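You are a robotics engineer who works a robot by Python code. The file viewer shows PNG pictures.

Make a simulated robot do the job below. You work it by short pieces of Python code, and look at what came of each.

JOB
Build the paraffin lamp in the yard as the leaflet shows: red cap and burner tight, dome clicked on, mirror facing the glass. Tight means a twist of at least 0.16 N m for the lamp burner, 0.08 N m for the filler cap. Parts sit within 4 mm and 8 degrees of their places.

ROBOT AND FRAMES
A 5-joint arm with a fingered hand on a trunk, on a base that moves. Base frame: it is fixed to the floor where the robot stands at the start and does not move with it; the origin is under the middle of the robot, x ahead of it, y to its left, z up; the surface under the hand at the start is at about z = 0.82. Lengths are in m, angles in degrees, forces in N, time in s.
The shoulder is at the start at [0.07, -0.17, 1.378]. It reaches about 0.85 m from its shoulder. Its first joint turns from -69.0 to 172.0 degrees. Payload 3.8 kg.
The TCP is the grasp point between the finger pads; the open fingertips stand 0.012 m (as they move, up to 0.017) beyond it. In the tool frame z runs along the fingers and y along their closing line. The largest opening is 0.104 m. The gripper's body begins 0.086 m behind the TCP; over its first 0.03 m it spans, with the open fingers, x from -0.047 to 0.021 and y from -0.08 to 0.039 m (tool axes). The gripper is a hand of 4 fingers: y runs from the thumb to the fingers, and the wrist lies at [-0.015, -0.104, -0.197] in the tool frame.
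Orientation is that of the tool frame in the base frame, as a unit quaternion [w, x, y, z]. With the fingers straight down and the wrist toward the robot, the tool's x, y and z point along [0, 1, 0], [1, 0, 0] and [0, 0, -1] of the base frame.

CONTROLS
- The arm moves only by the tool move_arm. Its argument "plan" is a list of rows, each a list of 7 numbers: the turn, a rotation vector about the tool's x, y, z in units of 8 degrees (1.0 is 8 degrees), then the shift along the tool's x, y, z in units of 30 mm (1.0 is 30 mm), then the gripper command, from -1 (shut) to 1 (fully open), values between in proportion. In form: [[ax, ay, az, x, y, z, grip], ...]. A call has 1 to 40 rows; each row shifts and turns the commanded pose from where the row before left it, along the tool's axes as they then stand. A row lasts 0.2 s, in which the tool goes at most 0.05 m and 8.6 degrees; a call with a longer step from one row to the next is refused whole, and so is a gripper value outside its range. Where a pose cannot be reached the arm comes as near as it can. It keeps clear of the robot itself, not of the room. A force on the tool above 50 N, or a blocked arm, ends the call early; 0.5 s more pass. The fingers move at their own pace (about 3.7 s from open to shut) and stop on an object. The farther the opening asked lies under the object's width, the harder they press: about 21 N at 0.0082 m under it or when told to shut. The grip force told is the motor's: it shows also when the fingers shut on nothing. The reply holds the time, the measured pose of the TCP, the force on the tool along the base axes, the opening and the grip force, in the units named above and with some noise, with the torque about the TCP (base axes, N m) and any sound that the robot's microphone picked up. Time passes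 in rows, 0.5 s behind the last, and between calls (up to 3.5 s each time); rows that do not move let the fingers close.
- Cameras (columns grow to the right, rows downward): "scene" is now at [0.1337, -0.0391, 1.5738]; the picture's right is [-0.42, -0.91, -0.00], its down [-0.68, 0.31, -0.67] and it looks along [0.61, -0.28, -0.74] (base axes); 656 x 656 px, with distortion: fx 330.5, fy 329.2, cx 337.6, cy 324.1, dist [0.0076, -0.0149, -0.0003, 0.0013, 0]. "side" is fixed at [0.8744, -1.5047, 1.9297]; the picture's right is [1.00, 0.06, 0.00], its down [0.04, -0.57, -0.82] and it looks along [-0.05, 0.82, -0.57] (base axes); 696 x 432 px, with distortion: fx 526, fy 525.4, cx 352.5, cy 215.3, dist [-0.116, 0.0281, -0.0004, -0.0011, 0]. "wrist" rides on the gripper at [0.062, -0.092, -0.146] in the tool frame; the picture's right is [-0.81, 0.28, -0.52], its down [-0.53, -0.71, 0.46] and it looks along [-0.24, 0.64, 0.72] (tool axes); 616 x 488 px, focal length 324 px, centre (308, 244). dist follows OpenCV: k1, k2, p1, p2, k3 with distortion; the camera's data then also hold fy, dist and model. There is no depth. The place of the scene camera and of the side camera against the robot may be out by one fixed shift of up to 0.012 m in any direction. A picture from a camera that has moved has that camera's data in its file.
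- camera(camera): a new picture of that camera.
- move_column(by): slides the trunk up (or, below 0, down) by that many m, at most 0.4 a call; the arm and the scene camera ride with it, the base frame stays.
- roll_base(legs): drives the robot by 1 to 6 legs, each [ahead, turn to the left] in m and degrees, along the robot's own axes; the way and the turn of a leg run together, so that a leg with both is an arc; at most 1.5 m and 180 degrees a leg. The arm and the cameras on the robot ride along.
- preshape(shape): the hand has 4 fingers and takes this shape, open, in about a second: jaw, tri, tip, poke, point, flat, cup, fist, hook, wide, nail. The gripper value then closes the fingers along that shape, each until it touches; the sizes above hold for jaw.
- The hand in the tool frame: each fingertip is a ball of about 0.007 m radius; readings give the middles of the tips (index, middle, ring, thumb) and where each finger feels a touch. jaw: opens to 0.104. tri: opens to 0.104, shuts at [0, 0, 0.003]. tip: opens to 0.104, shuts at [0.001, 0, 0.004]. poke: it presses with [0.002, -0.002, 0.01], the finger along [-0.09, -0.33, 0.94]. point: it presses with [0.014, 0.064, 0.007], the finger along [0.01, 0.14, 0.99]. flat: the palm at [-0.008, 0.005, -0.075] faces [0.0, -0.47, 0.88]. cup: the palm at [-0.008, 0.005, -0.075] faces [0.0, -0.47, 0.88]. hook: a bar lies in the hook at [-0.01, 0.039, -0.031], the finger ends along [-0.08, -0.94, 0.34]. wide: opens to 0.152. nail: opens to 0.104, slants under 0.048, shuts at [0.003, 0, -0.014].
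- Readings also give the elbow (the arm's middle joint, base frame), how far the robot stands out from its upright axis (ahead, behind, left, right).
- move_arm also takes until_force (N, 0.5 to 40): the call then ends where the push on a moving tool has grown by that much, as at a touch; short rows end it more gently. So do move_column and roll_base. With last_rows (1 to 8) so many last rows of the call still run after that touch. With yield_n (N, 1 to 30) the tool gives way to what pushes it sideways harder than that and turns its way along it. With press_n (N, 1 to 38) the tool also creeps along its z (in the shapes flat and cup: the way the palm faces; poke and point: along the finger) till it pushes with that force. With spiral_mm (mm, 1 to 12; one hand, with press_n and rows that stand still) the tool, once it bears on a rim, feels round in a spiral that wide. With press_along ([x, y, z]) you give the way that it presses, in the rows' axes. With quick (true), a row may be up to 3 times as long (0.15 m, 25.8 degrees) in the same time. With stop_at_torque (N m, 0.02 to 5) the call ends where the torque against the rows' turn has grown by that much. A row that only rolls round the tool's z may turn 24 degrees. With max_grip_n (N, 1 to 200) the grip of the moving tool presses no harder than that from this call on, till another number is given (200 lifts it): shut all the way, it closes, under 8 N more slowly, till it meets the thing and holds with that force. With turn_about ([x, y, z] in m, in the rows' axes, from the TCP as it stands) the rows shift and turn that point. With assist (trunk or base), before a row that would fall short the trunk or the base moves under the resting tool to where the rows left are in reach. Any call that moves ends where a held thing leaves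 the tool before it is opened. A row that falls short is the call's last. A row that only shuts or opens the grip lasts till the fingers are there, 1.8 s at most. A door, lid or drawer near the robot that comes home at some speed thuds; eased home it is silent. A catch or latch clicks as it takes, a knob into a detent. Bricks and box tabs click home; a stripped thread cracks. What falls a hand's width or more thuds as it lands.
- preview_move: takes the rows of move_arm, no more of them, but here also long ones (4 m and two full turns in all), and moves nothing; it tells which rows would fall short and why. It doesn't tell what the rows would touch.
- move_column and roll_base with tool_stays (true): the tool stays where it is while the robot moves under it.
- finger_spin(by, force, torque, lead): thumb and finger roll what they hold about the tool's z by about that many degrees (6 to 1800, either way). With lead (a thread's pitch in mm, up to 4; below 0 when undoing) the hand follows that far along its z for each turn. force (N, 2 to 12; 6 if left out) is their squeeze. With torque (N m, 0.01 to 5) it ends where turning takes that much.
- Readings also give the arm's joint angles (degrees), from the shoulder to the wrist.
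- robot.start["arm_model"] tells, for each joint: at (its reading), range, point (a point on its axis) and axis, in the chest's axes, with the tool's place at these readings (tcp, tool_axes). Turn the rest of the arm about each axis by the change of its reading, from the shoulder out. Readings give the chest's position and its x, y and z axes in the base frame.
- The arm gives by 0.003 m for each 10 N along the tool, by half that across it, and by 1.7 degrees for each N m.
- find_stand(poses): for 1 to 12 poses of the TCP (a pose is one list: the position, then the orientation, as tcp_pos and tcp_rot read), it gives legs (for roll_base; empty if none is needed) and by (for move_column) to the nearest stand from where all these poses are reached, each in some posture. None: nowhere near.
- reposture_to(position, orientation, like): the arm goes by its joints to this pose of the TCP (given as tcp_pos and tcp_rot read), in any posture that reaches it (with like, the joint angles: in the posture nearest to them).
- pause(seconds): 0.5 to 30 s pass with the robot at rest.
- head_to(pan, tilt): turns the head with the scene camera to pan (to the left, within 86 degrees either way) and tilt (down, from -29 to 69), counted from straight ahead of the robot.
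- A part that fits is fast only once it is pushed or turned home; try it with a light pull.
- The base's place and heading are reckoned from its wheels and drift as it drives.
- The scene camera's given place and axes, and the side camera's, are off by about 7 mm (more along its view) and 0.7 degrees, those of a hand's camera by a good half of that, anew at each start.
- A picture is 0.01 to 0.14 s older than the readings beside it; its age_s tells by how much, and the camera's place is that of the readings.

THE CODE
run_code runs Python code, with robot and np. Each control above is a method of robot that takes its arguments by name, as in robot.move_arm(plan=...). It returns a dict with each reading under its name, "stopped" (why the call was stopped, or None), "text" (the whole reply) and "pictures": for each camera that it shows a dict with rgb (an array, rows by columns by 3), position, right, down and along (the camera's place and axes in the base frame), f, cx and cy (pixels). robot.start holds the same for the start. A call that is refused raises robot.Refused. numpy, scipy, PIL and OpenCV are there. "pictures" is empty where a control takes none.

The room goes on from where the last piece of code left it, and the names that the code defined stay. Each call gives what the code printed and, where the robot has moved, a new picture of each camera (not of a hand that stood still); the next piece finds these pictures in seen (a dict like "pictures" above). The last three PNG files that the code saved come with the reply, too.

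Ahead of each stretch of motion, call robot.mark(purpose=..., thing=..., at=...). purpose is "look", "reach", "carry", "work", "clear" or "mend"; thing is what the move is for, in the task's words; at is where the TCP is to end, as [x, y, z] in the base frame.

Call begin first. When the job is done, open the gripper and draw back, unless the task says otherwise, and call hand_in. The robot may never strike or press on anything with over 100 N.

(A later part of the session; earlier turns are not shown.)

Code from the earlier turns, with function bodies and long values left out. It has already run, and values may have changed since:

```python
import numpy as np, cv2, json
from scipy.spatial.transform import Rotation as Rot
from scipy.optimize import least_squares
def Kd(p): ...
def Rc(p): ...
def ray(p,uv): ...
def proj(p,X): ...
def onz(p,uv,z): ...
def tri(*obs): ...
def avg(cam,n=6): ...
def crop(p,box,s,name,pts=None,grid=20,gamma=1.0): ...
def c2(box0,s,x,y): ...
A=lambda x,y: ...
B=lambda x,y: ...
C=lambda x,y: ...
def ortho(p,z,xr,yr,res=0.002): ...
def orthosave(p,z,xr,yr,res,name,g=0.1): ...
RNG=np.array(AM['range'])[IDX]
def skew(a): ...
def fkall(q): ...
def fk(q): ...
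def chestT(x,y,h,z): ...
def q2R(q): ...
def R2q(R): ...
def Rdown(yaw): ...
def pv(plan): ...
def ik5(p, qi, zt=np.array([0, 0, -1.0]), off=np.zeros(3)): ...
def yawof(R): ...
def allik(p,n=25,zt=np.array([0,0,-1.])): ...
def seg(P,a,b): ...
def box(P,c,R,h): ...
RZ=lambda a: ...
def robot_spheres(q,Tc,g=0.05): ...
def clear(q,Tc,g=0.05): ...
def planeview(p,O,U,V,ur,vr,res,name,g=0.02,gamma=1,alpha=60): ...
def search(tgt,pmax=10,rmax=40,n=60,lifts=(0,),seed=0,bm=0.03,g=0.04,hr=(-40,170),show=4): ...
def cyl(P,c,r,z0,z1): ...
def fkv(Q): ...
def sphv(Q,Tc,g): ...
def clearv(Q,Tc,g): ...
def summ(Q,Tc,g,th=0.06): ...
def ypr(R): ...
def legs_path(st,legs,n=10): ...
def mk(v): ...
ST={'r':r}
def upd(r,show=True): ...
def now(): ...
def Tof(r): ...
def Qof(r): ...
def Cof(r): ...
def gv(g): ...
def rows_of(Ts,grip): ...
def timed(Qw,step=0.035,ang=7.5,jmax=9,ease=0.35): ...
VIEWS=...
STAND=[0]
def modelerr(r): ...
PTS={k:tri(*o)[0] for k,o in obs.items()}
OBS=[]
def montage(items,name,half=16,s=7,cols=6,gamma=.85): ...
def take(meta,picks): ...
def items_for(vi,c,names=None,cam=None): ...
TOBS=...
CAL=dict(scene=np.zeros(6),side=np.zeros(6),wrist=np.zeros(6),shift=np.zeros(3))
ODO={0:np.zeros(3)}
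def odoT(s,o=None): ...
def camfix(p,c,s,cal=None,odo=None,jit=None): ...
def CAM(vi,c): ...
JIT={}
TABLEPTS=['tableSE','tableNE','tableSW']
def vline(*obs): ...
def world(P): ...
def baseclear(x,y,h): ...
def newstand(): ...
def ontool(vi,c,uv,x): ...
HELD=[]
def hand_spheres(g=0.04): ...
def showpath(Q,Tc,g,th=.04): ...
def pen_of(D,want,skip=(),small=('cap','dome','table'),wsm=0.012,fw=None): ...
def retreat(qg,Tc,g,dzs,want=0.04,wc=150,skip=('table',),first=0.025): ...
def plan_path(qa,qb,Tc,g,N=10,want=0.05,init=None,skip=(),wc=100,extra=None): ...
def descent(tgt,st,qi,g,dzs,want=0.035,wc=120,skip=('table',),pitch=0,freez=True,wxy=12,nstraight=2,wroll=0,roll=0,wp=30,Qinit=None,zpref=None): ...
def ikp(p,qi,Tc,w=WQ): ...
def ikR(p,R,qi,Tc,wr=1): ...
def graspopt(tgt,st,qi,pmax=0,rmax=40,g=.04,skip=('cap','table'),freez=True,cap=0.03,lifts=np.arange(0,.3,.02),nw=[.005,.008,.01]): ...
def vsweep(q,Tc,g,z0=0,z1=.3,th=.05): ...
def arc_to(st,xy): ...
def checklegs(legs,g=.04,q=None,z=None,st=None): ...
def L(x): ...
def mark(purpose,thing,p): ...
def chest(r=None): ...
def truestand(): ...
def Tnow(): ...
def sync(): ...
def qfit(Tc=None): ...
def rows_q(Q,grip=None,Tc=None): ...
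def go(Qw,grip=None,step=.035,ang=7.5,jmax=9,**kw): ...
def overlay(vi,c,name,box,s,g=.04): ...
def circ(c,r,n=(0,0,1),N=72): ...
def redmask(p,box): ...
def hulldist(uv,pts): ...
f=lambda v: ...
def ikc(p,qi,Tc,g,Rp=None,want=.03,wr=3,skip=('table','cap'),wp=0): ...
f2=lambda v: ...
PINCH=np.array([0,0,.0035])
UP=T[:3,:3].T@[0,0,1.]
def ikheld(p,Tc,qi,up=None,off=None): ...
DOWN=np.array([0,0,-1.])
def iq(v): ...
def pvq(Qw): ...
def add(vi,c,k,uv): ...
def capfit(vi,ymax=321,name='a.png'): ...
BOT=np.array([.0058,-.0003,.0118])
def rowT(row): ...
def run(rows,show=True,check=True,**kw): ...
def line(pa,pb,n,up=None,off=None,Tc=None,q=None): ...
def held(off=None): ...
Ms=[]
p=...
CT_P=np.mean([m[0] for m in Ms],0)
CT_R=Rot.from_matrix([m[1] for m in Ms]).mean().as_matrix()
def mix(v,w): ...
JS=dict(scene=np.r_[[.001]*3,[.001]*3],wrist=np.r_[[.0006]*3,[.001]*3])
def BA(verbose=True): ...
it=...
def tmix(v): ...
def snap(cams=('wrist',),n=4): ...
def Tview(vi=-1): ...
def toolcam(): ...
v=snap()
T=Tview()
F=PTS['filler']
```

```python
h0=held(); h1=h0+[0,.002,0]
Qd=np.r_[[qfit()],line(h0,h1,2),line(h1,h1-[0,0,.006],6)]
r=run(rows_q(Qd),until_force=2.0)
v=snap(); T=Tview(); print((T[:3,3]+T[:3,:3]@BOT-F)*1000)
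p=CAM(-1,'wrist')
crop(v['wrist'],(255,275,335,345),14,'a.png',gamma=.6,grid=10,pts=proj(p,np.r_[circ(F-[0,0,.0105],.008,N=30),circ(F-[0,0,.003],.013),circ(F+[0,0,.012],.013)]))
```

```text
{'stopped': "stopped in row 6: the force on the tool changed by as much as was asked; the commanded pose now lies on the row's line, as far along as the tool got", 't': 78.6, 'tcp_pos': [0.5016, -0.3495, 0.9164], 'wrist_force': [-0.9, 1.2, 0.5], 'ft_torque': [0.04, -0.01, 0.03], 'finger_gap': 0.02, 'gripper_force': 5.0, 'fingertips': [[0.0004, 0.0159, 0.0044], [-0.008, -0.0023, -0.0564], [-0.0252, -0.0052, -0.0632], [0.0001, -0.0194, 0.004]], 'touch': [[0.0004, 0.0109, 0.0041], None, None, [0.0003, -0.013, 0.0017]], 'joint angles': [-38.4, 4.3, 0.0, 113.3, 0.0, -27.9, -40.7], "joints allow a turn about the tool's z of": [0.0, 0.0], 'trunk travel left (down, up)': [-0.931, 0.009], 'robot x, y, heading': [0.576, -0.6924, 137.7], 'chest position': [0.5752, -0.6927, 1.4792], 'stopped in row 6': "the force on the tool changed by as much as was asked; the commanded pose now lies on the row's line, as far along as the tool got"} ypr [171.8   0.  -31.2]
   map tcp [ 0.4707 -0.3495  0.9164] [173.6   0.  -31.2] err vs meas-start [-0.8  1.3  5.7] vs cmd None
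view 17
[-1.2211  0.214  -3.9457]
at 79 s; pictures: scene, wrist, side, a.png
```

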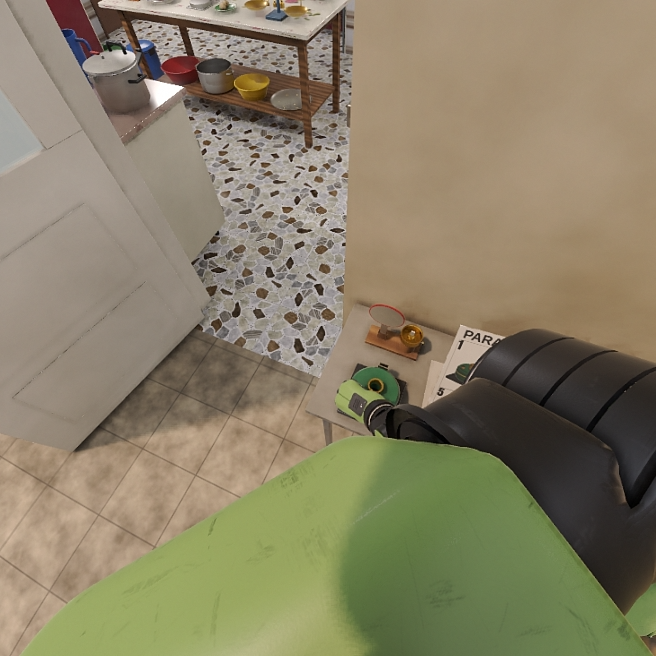

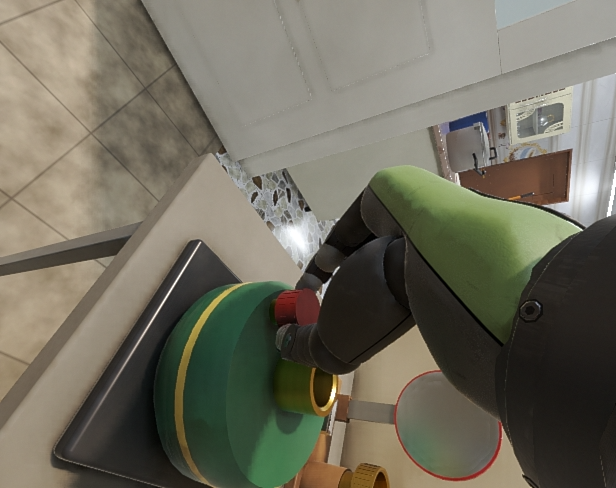

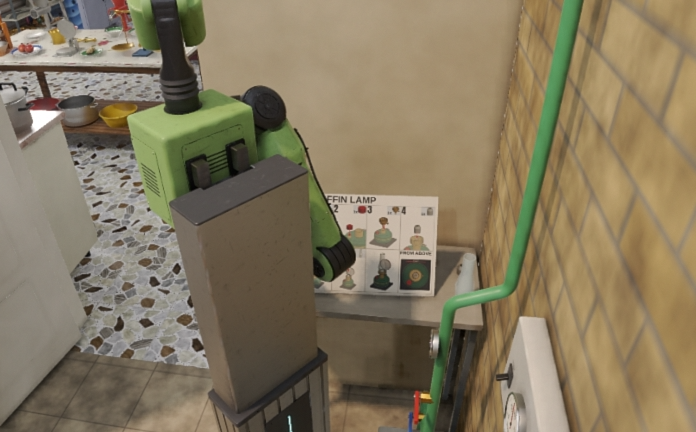

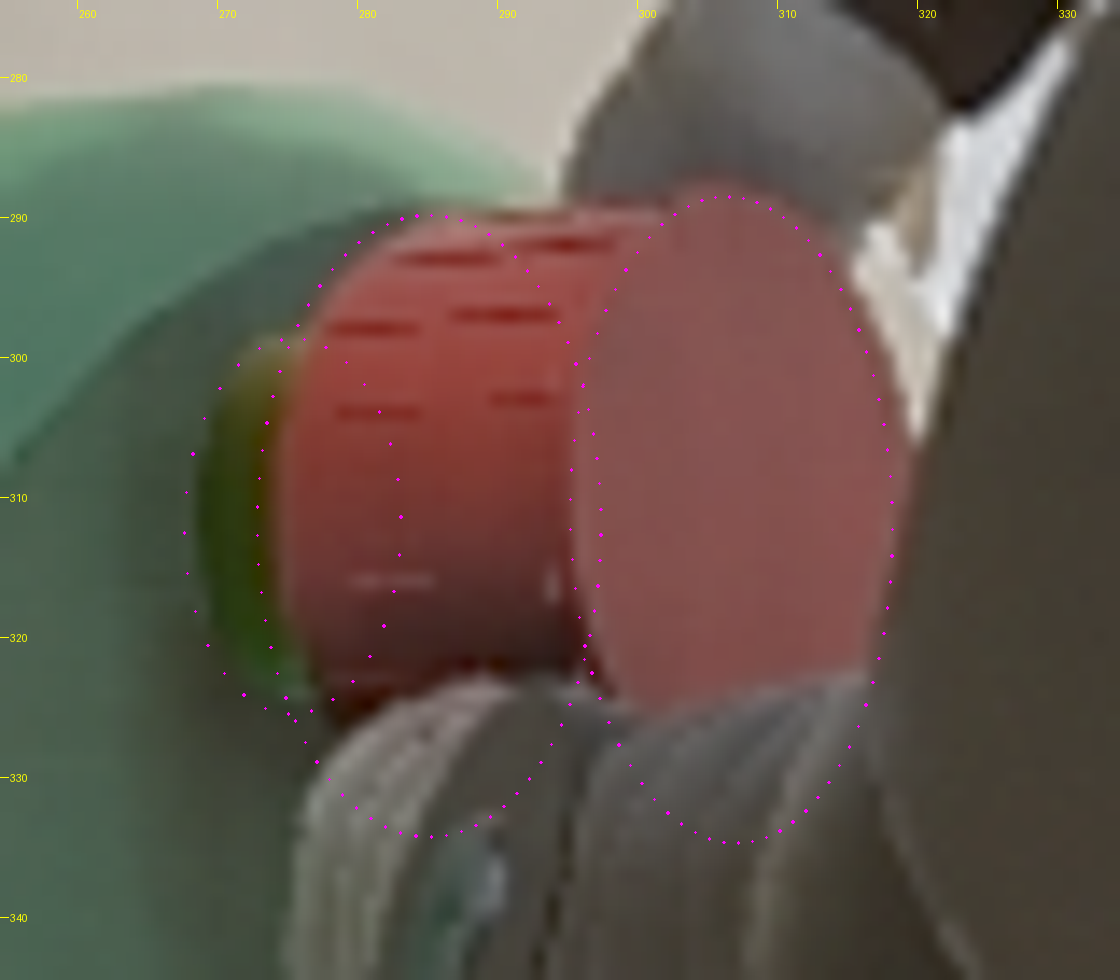

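```python
Tc=chest(); qn=qfit(); pc=F+[0,0,.005]
Qw=[]; q=qn; p0=held(PINCH)
for t in np.linspace(0,1,6)[1:]:
    u=UP*(1-t)+DOWN*t; u/=np.linalg.norm(u); q=ikheld(p0+(pc-p0)*t,Tc,q,u,PINCH); Qw.append(q)
HELD[:]=[]; showpath(Qw,Tc,.038,.02)
rows=[[0,0,0,0,0,0,gv(.038)]]+rows_q(timed([qn]+Qw,.02,7),gv(.038))
mark('work','red filler cap',pc)
r=run(rows)
v=snap(); T=Tview(); print((T[:3,3]+T[:3,:3]@PINCH-F)*1000)
p=CAM(-1,'wrist')
crop(v['wrist'],(245,255,355,385),8,'a.png',gamma=.6,grid=10,pts=proj(p,np.r_[circ(F-[0,0,.003],.013),circ(F+[0,0,.012],.013),np.array(r['fingertips'])@T[:3,:3].T+T[:3,3]]))
```

```text
[-37.   5. 115. -34. -32.] [ 0.471 -0.349  0.916] [167.9   0.1 -25.4] {'tank': (0.006, 22)}
[-36.   6. 115. -39. -22.] [ 0.471 -0.349  0.916] [160.6   0.1 -19. ] {'tank': (0.006, 22)}
[-35.   7. 116. -43. -11.] [ 0.471 -0.349  0.916] [152.2   0.1 -12.5] {'tank': (0.006, 22)}
[-34.   8. 116. -45.   1.] [ 0.472 -0.349  0.915] [143.1   0.   -6.1] {'tank': (0.005, 22)}
[-34.  10. 116. -45.  13.] [ 0.472 -0.348  0.915] [134.2   0.    0. ] {'tank': (0.005, 22)}
{'stopped': None, 't': 82.1, 'tcp_pos': [0.5038, -0.3486, 0.913], 'wrist_force': [-0.1, -0.3, -0.7], 'ft_torque': [-0.02, 0.01, 0.04], 'finger_gap': 0.0384, 'gripper_force': 0.1, 'fingertips': [[-0.0002, 0.0261, 0.0042], [-0.0094, -0.0037, -0.047], [-0.0242, -0.0069, -0.0556], [-0.0001, -0.0272, 0.0027]], 'joint angles': [-34.6, 9.8, 0.0, 115.4, 0.0, -43.9, 13.3], "joints allow a turn about the tool's z of": [0.0, 0.0], 'trunk travel left (down, up)': [-0.931, 0.009], 'robot x, y, heading': [0.576, -0.6924, 137.7], 'chest position': [0.5755, -0.6925, 1.4792]} ypr [132.7   0.3   0. ]
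   map tcp [ 0.4728 -0.3485  0.913 ] [134.5   0.3   0. ] err vs meas-start [ 0.8 -0.2 -2. ] vs cmd None
view 18
[ 0.9504 -0.7058  3.145 ]
at 82 s; pictures: scene, wrist, side, a.png
```

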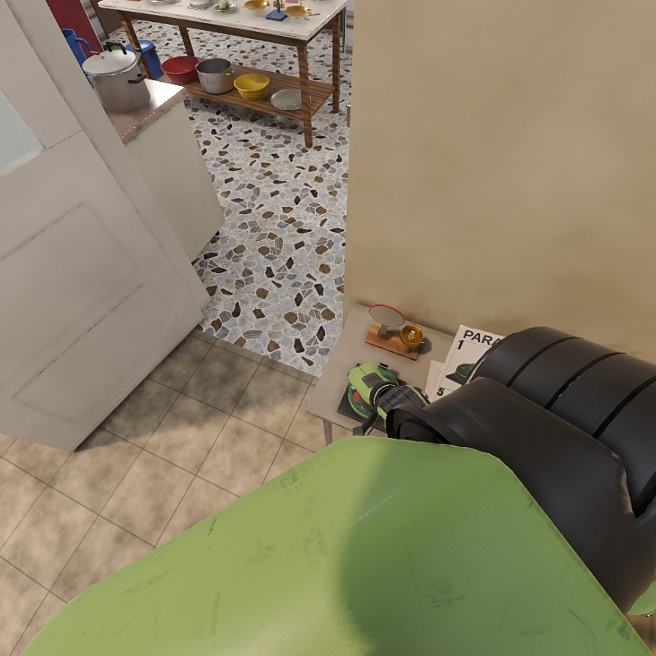

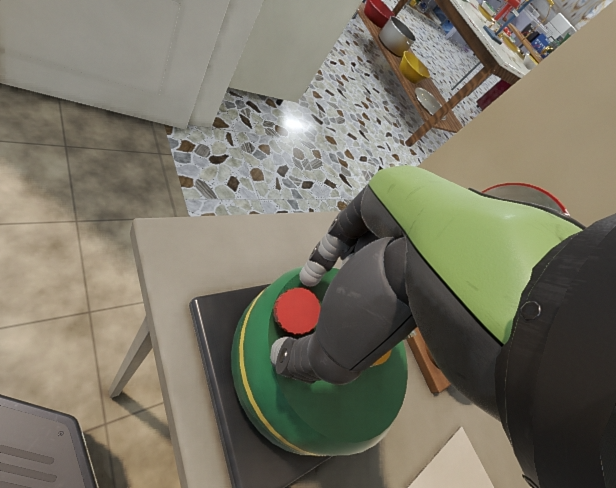

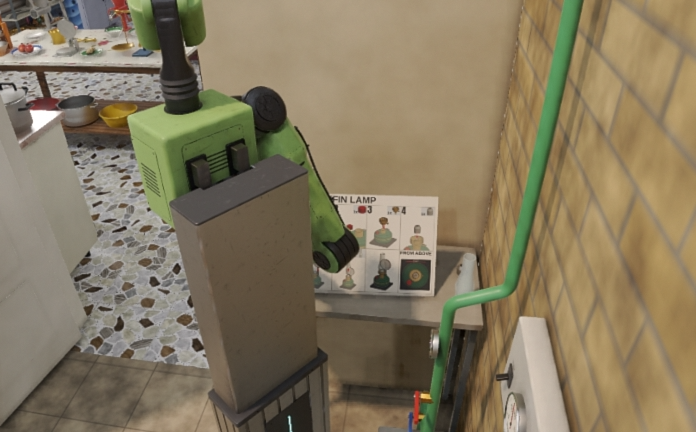

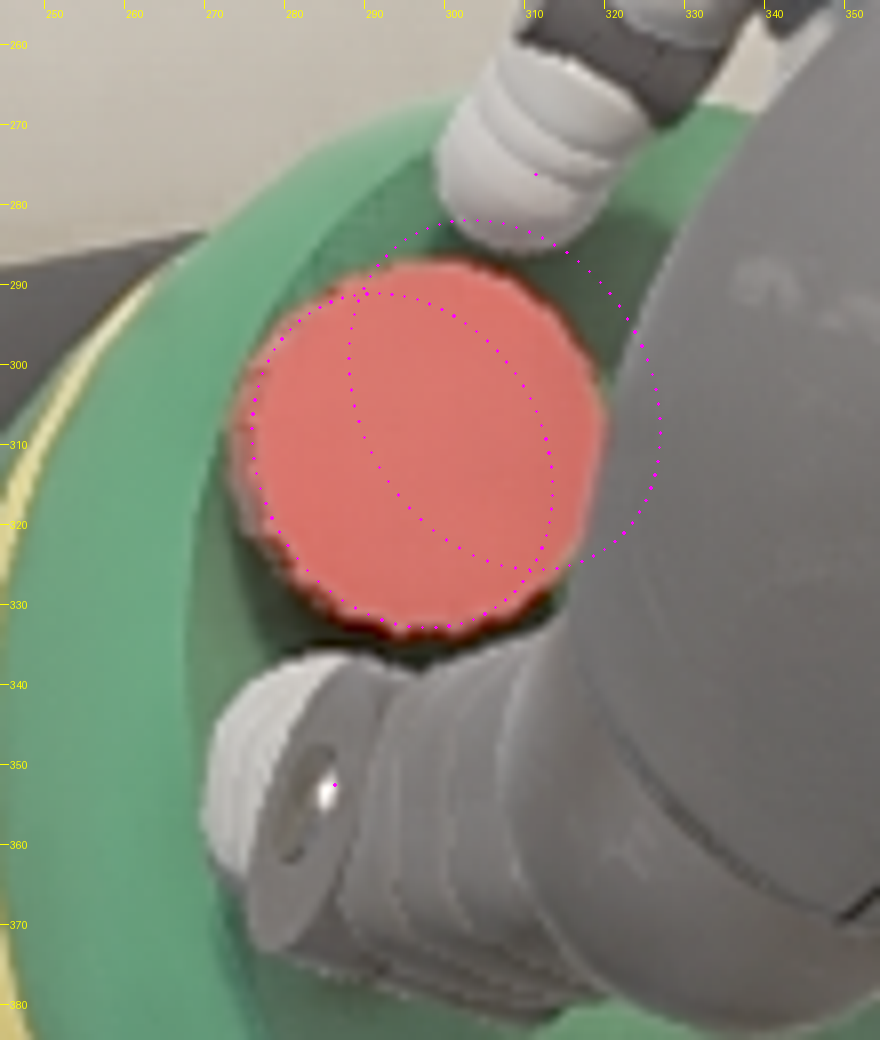

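```python
v['scene']=avg('scene',6); ps=CAM(18,'scene')
crop(v['scene'],(330,355,420,435),12,'a.png',gamma=.7,grid=10,pts=proj(ps,np.r_[circ(F+[0,0,.012],.013,N=24)]))
it=items_for(18,'wrist',['plateSW','tableSW','leafbase'],CAM(18,'wrist'))+items_for(17,'wrist',['neck','plateSW','tableSW'],CAM(17,'wrist'))
m1=montage(it,'b.png',half=32,s=5,cols=3)
N=PTS['neck']
crop(v['wrist'],(180,240,430,480),4.5,'c.png',gamma=.7,pts=proj(p,np.r_[circ([*N[:2],.8955],.0565),circ(N,.018,N=40),circ(F,.008,N=20)]))
```

```text
at 82 s; pictures: a.png, b.png, c.png
```

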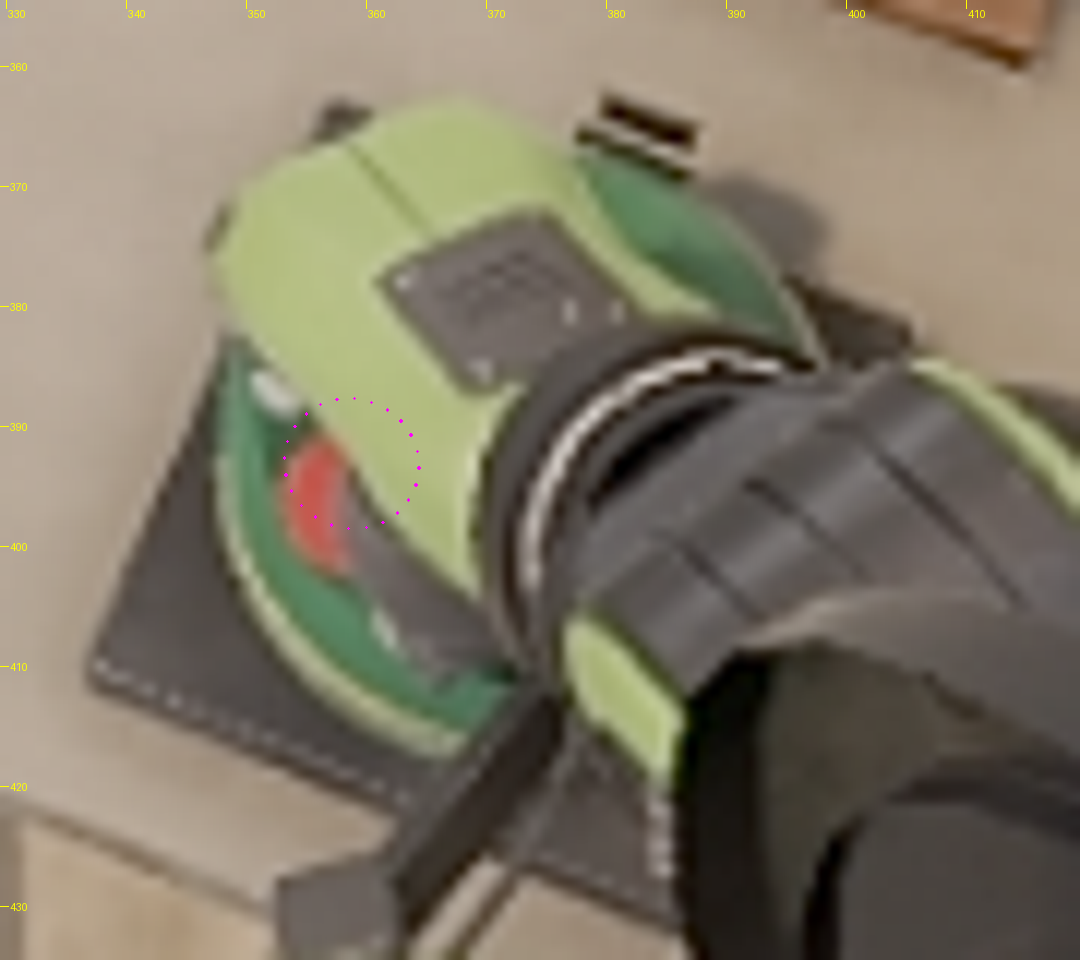

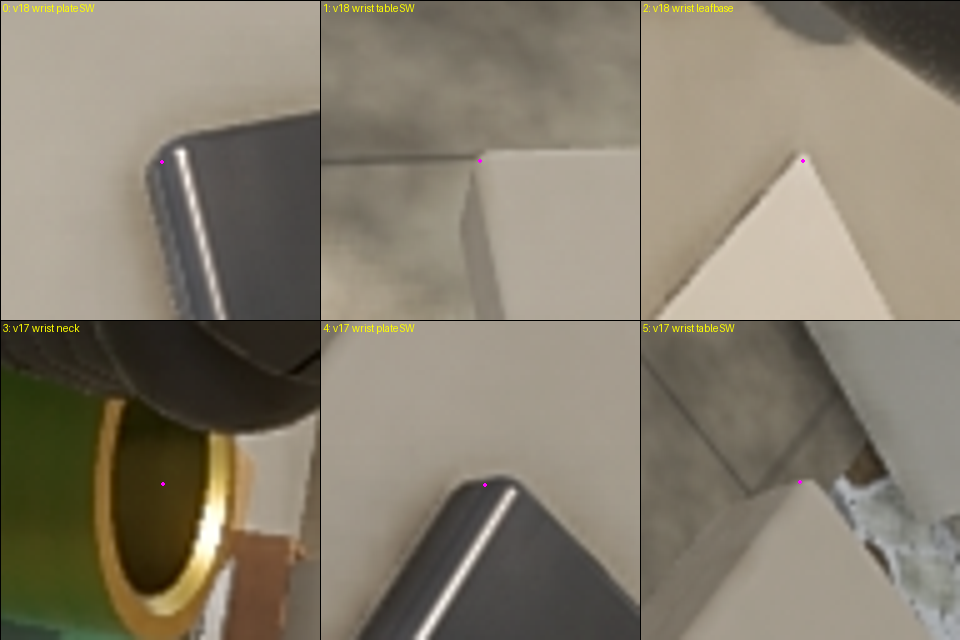

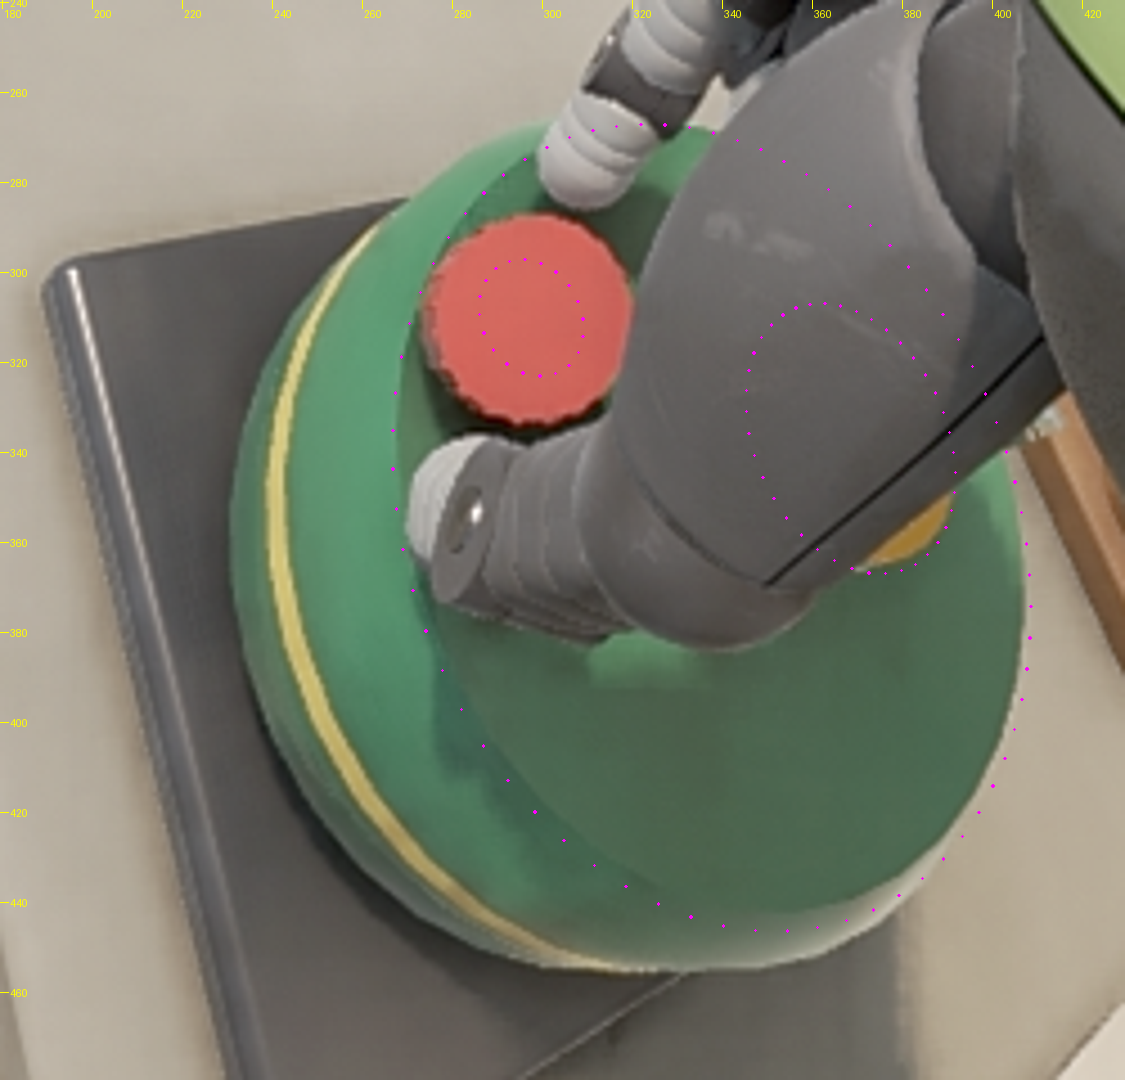

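```python
top,e=tri((p,(296.7,309.3)),(ps,(358.3,397.0))); print((top-F)*1000,e)
d=-ray(p,(296.7,309.3)); print('size depth',.013*323.6/23.4, np.linalg.norm(top-p['position']),(top-p['position'])@p['along'])
ax=d+.06*(np.array([0,0,1])-d*d[2])/np.linalg.norm(np.array([0,0,1])-d*d[2]); ax/=np.linalg.norm(ax); print(ax)
cc=top-ax*.0065; print((cc-F)*1000)
def ikaxis(p,zdir,Tc,qi,off=PINCH):
    def f(q):
        T=Tc@fk(q); return np.r_[(T[:3,3]+T[:3,:3]@off-p)*1000,200*(T[:3,2]-zdir)]
    s=least_squares(f,qi,bounds=(RNG[:,0]+.5,RNG[:,1]-.5))
    if s.cost>1e-3: print('IK miss',s.fun.round(1))
    return s.x
Tc=chest(); qn=q=qfit(); p0=held(PINCH); Qw=[]
for t in np.linspace(0,1,6)[1:]:
    z=DOWN*(1-t)-ax*t; z/=np.linalg.norm(z); q=ikaxis(p0+(cc-p0)*min(1,t*2),z,Tc,q); Qw.append(q)
showpath(Qw,Tc,.044,.02); print(pv(rows_q(timed([qn]+Qw,.02,7),gv(.044))))
```

```text
[ 1.5575 -9.6357 13.0302] [array([0.2, 0.3]), array([-0.1, -0. ])]
size depth 0.17977777777777781 0.18153750751104425 0.17781931987857824
[ 0.1089 -0.5204  0.8469]
[ 0.8499 -6.2528  7.5252]
[-37.   9. 115. -36.   5.] [ 0.473 -0.351  0.915] [141.6   4.8  -4. ] {'tank': (0.002, 22)}
[-39.   8. 114. -28.  -4.] [ 0.473 -0.354  0.917] [148.8   8.8  -9.2] {'tank': (0.002, 22)}
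[-41.   7. 112. -21. -12.] [ 0.473 -0.356  0.917] [155.7  11.7 -15.2] {'tank': (0.001, 22)}
[-42.   7. 110. -14. -21.] [ 0.473 -0.356  0.917] [162.1  13.5 -21.6] {'tank': (0.0, 22)}
[-42.   6. 108.  -8. -29.] [ 0.473 -0.356  0.917] [167.8  14.3 -28.1] {'tank': (-0.0, 22)}
every row is in reach
at 82 s; pictures: scene, wrist, side
```

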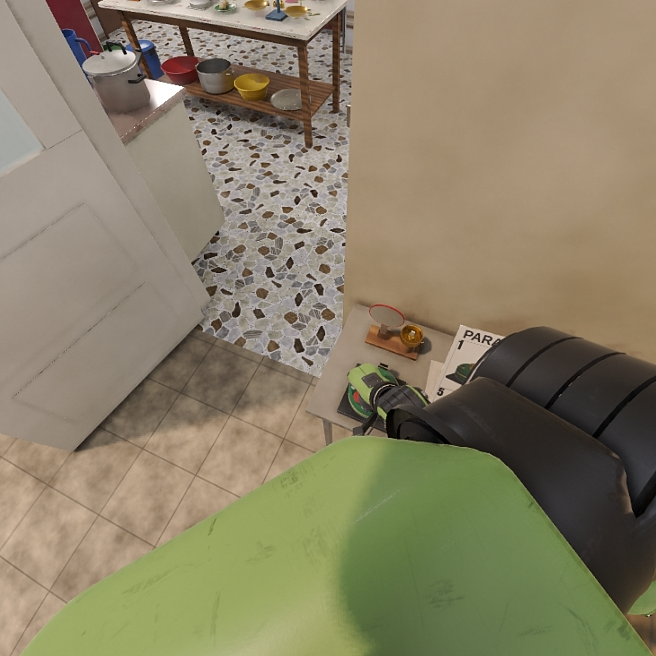

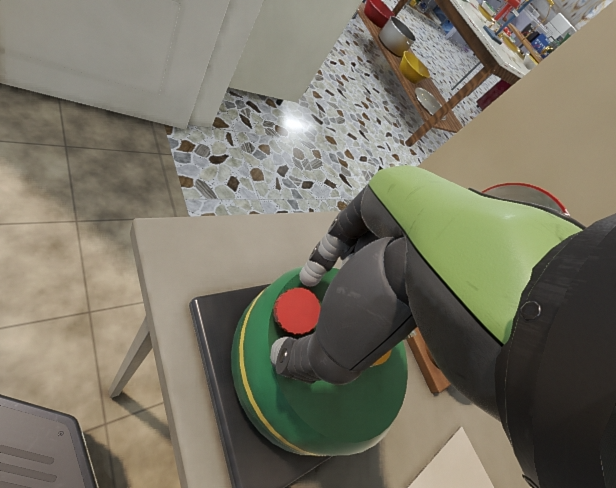

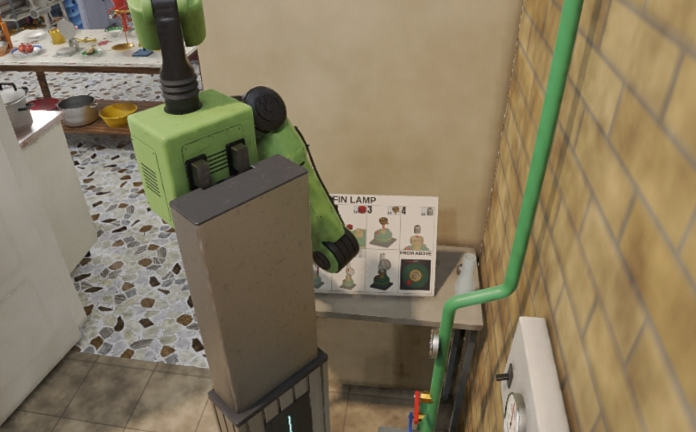

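```python
mark('mend','red filler cap',cc)
r=run(rows_q(timed([qn]+Qw,.02,6),gv(.043)))
v=snap(); T=Tview(); print((T[:3,3]+T[:3,:3]@PINCH-cc)*1000)
p2=CAM(-1,'wrist')
crop(v['wrist'],(245,255,355,385),8,'a.png',gamma=.7,grid=10,pts=proj(p2,np.r_[circ(top,.013,ax),circ(top-ax*.015,.013,ax),np.array(r['fingertips'])@T[:3,:3].T+T[:3,3]]))
```

```text
{'stopped': None, 't': 84.6, 'tcp_pos': [0.5045, -0.3583, 0.9179], 'wrist_force': [-0.7, 0.0, 0.0], 'ft_torque': [0.01, -0.05, -0.01], 'finger_gap': 0.0417, 'gripper_force': 0.1, 'fingertips': [[-0.0006, 0.0284, 0.0046], [-0.0094, -0.0037, -0.047], [-0.0242, -0.0069, -0.0556], [0.0, -0.0288, 0.0023]], 'joint angles': [-42.4, 5.5, 0.0, 108.3, 0.0, -7.4, -28.9], "joints allow a turn about the tool's z of": [0.0, 0.0], 'trunk travel left (down, up)': [-0.931, 0.009], 'robot x, y, heading': [0.576, -0.6924, 137.7], 'chest position': [0.5755, -0.6926, 1.4792]} ypr [166.   14.6 -28.2]
   map tcp [ 0.4738 -0.3582  0.9179] [167.8  14.6 -28.2] err vs meas-start [ 0.5 -1.8  0.9] vs cmd [ 1.4 -1.9 -1.1]
view 19
[ 0.4264 -1.4593  1.1252]
at 85 s; pictures: scene, wrist, side, a.png
```

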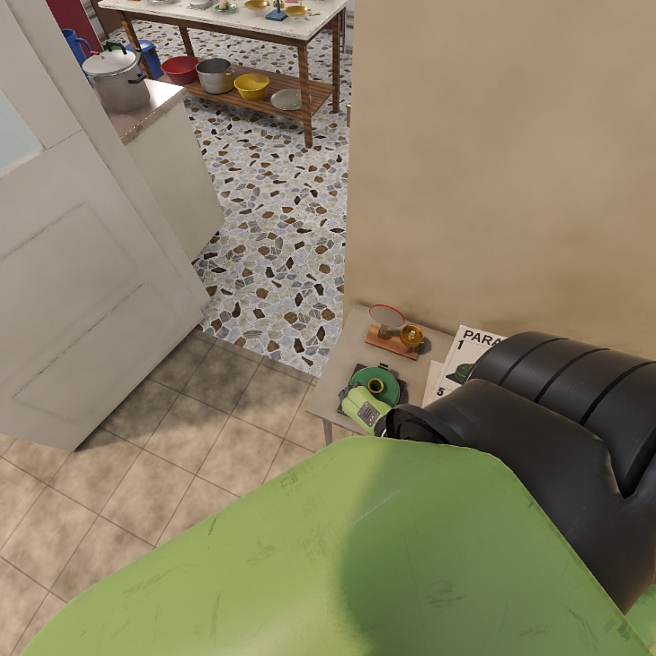

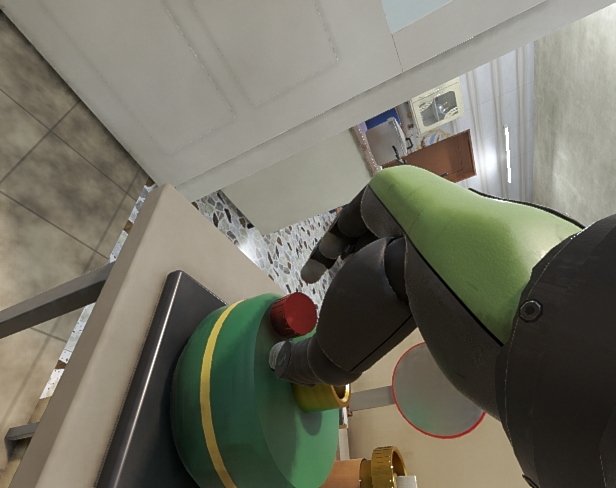

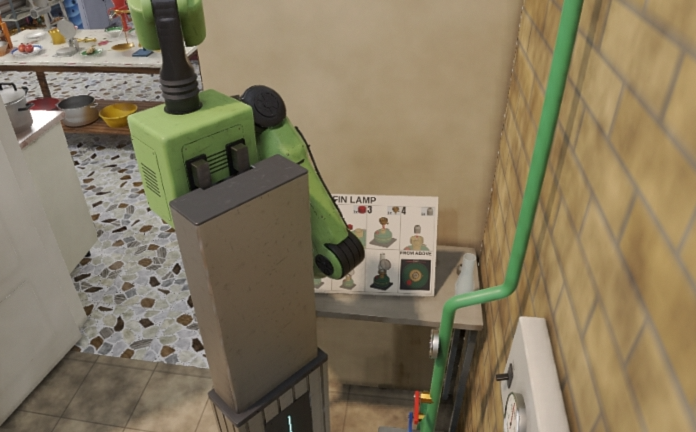

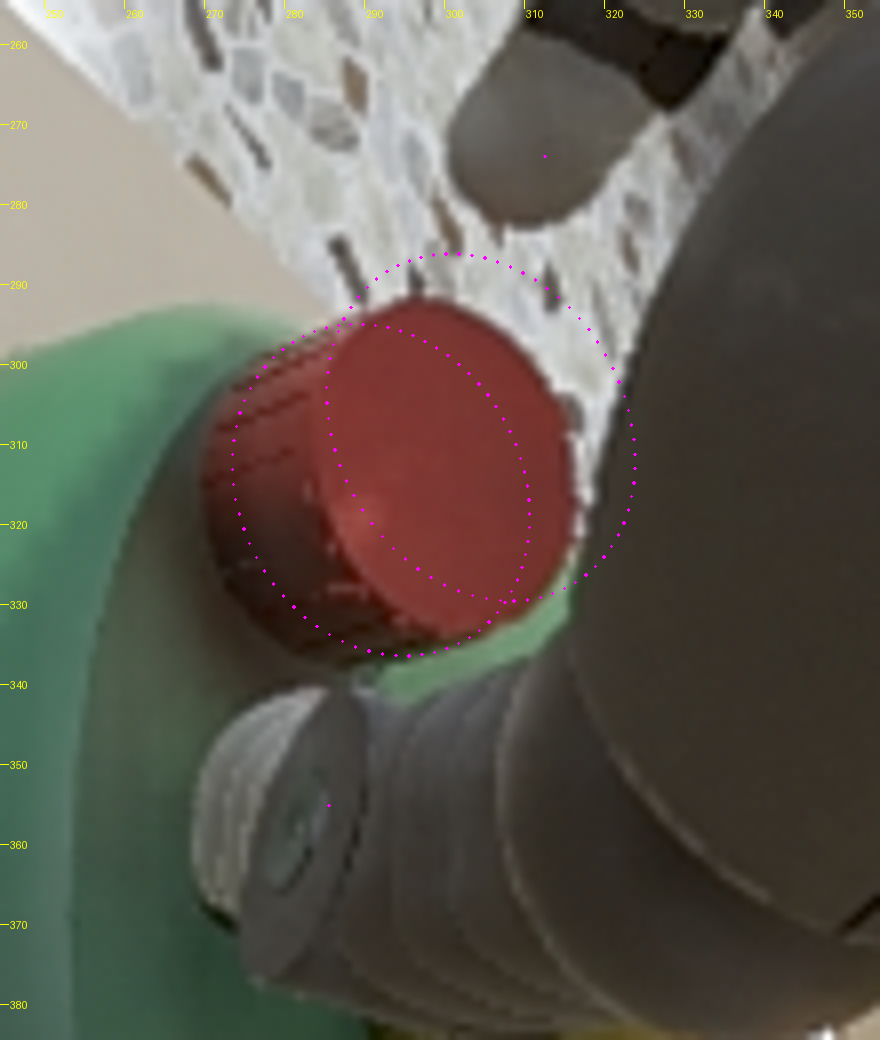

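```python
def ellres(uv,pts): return hulldist(uv,pts)
TP=np.array([c2((245,255),8,*x) for x in [(420,296),(480,312),(530,355),(568,430),(580,500),(560,575),(520,615),(465,637),(410,615),(360,565),(328,500),(318,430),(330,365),(365,318)]])
BPp=np.array([c2((245,255),8,*x) for x in [(201,470),(211,560),(250,620),(330,662),(217,400),(280,352),(400,655)]])
def capmodel(v): 
    a=np.array([v[3],v[4],1.]);a/=np.linalg.norm(a); return circ(v[:3]+a*.015,.0128,a),circ(v[:3],.0128,a),a
def res(v,both):
    t,b,a=capmodel(v); o=[hulldist(proj(p2,t),TP),hulldist(proj(p2,np.r_[t,b]),BPp)]
    if both: o+=[(proj(p,v[:3]+a*.015)[0]-(296.7,309.3))*.7]
    return np.concatenate(o)
for both in (0,1):
    s=least_squares(res,np.r_[F,.1,-.5],x_scale=[.001]*3+[.05]*2,args=(both,)); t,b,a=capmodel(s.x)
    print((s.x[:3]-F)*1000,a,np.degrees(np.arccos(a[2])),np.abs(s.fun).mean(),'in tool: mid',T[:3,:3].T@(s.x[:3]+a*.0075-T[:3,3])*1000,T[:3,:3].T@a)
crop(v['wrist'],(245,255,355,385),8,'a.png',gamma=.7,grid=10,pts=proj(p2,np.r_[t,b,circ(F,.008,N=16),circ(F-[0,0,.0105],.008,N=16)]))
```

```text
[-2.7943  3.2628 -7.3671] [ 0.1654 -0.3649  0.9162] 23.620391979160384 0.17597450026060532 in tool: mid [-1.6305  2.0617 15.8536] [-0.1815 -0.0008 -0.9834]
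[-1.5832  1.0561 -6.2436] [ 0.1591 -0.3612  0.9188] 23.24459203321938 0.34193085462525513 in tool: mid [-0.7229  0.803  13.6179] [-0.1839  0.0067 -0.9829]
at 85 s; pictures: a.png
```

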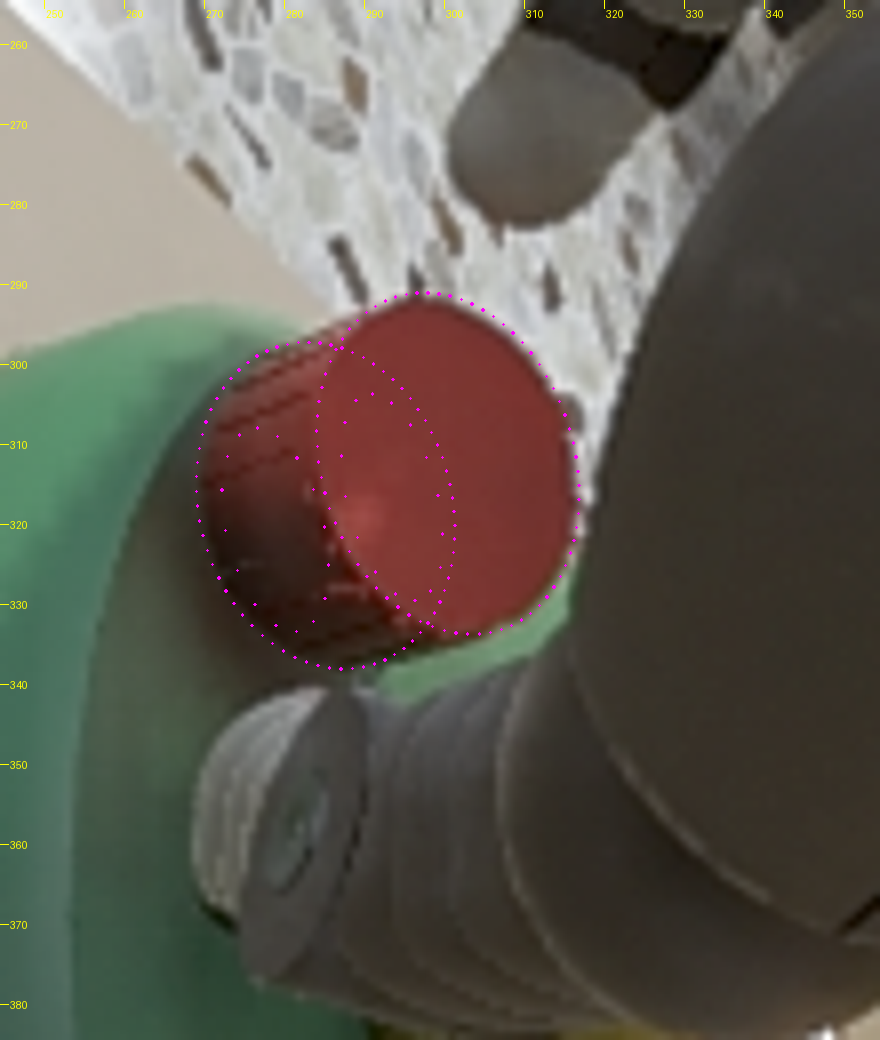

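```python
a=np.array([.16,-.365,.917]); bot=F+[-.0007,-.0006,-.0054]; pc=bot+a*.0102
Tc=chest(); q=ikaxis(pc,-a,Tc,qfit()); showpath([q],Tc,.034,.02)
Tq=Tc@fk(q); print('thumb z over tank',(Tq[:3,:3]@[0,-.025,.0025]+Tq[:3,3])[2]-.8955)
a2=a-0.06*np.array([1,-.3,0]); a2/=np.linalg.norm(a2); q=ikaxis(pc,-a2,Tc,qfit()); showpath([q],Tc,.034,.02)
r=go([q],grip=gv(.035),step=.006,ang=4)
v=snap(); T=Tview(); print((T[:3,3]+T[:3,:3]@PINCH-pc)*1000)
p3=CAM(-1,'wrist')
crop(v['wrist'],(245,255,355,385),8,'a.png',gamma=.7,grid=10,pts=proj(p3,np.r_[circ(bot,.0128,a),circ(bot+a*.015,.0128,a),np.array(r['fingertips'])@T[:3,:3].T+T[:3,3]]))
```

```text
[-41.   8. 108. -10. -10.] [ 0.474 -0.354  0.914] [155.6  17.9 -14.7] {'tank': (-0.004, 22)}
thumb z over tank 0.00816521707472151
[-41.   8. 110. -16. -13.] [ 0.473 -0.354  0.914] [156.5  14.1 -15.9] {'tank': (-0.002, 22)}
{'stopped': None, 't': 86.3, 'tcp_pos': [0.5043, -0.3531, 0.9146], 'wrist_force': [0.3, -1.3, 0.6], 'ft_torque': [0.02, -0.03, -0.02], 'finger_gap': 0.035, 'gripper_force': 0.1, 'fingertips': [[0.0004, 0.0242, 0.0042], [-0.0094, -0.0037, -0.047], [-0.0242, -0.0069, -0.0556], [-0.0005, -0.0263, 0.0023]], 'touch': [None, None, None, [0.0034, -0.0286, 0.0122]], 'joint angles': [-40.6, 8.0, 0.0, 110.2, 0.0, -16.3, -12.3], "joints allow a turn about the tool's z of": [0.0, 0.0], 'trunk travel left (down, up)': [-0.931, 0.009], 'robot x, y, heading': [0.576, -0.6924, 137.7], 'chest position': [0.5756, -0.6926, 1.4792]} ypr [154.8  13.9 -15.9]
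   map tcp [ 0.4735 -0.353   0.9146] [156.6  13.9 -15.9] err vs meas-start [0.2 0.9 0.9] vs cmd [ 1.5 -1.  -0.1]
view 20
[-0.1364  0.5762  0.6034]
at 86 s; pictures: scene, wrist, side, a.png
```

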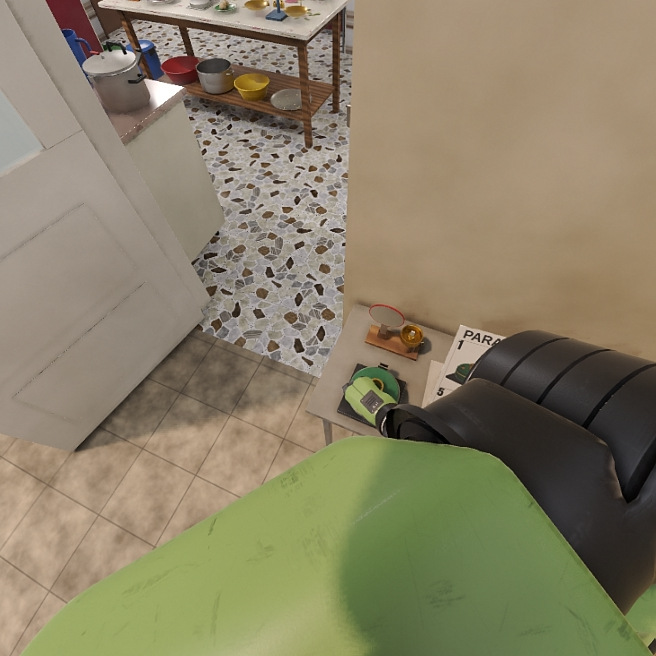

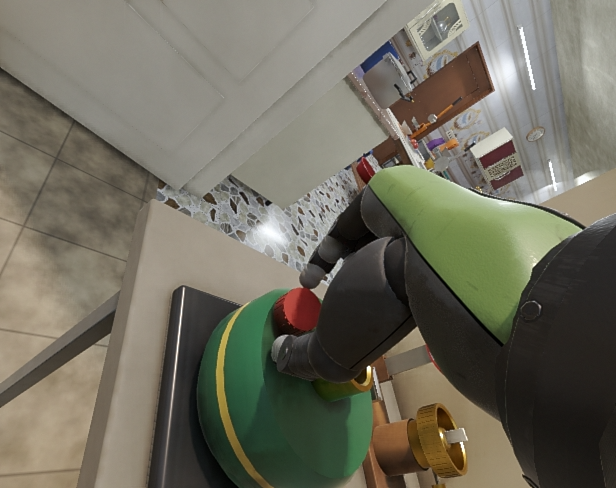

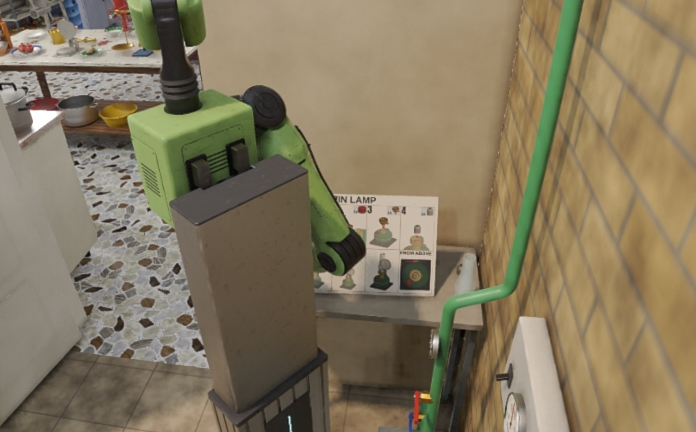

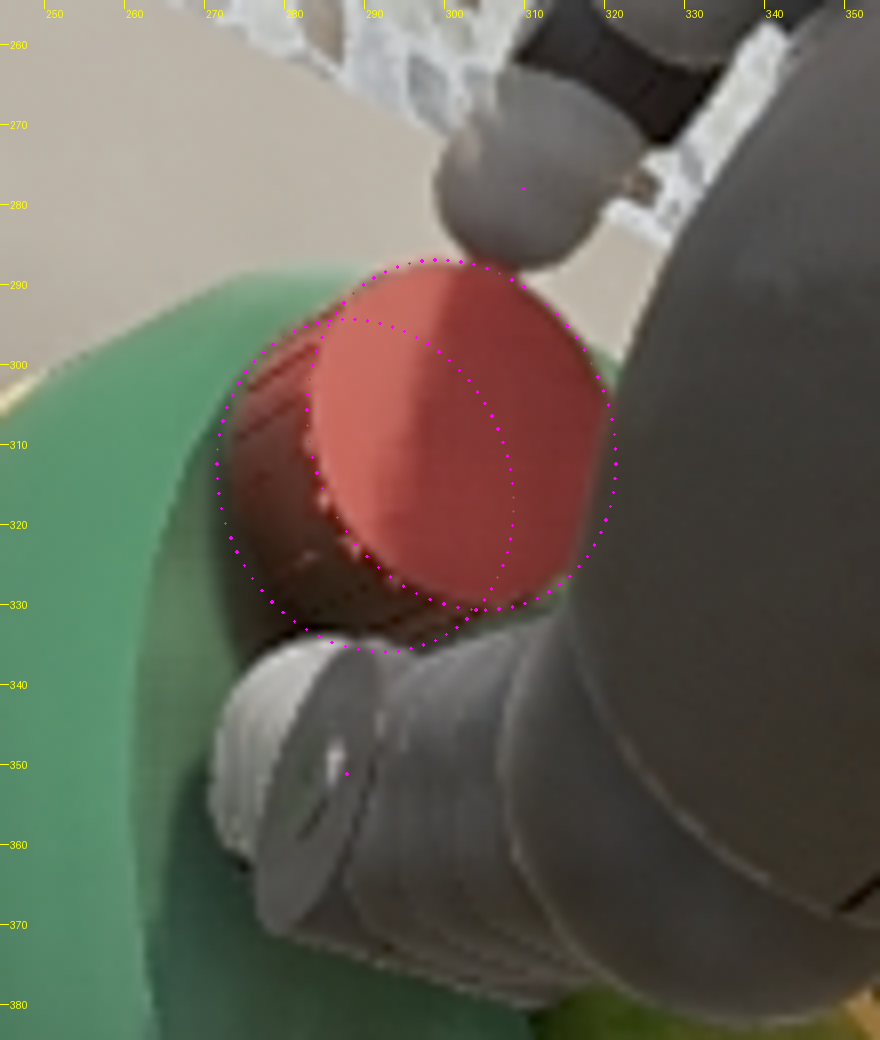

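```python
print('tank top by touch',T[:3,:3]@r['touch'][3]+T[:3,3])
r=run([[0,0,0,0,0,0,-1]]*2,check=False,max_grip_n=10)
v=snap(); T=Tview(); print((T[:3,3]+T[:3,:3]@PINCH-F)*1000)
p3=CAM(-1,'wrist')
crop(v['wrist'],(245,255,355,385),8,'a.png',gamma=.7,grid=10,pts=proj(toolcam(),np.r_[circ([0,-.0005,.0137],.0128),circ([0,-.0005,-.0013],.0128)]))
```

```text
tank top by touch [ 0.4959 -0.3631  0.8951]
{'stopped': None, 't': 88.0, 'tcp_pos': [0.5029, -0.3521, 0.9142], 'wrist_force': [-1.3, 1.1, 0.4], 'mean force': [-1.23, 0.47, 0.55], 'ft_torque': [-0.01, 0.0, 0.01], 'finger_gap': 0.0199, 'gripper_force': 10.0, 'fingertips': [[0.0001, 0.0172, 0.0039], [-0.0093, -0.0031, -0.0538], [-0.0243, -0.0062, -0.0613], [0.0, -0.0182, 0.002]], 'touch': [[-0.0008, 0.0119, 0.005], None, None, [0.0001, -0.0124, 0.0018]], 'joint angles': [-40.6, 8.0, 0.0, 110.2, 0.0, -16.1, -12.4], "joints allow a turn about the tool's z of": [0.0, 0.0], 'trunk travel left (down, up)': [-0.931, 0.009], 'robot x, y, heading': [0.576, -0.6924, 137.7], 'chest position': [0.575, -0.6925, 1.4792]} ypr [154.9  14.2 -15.9]
   map tcp [ 0.472  -0.3521  0.9142] [156.7  14.2 -15.9] err vs meas-start [-1.4  1.  -0.4] vs cmd [ 0.1  0.  -0.5]
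view 21
[-0.3366 -2.581   3.9634]
at 88 s; pictures: scene, wrist, side, a.png
```

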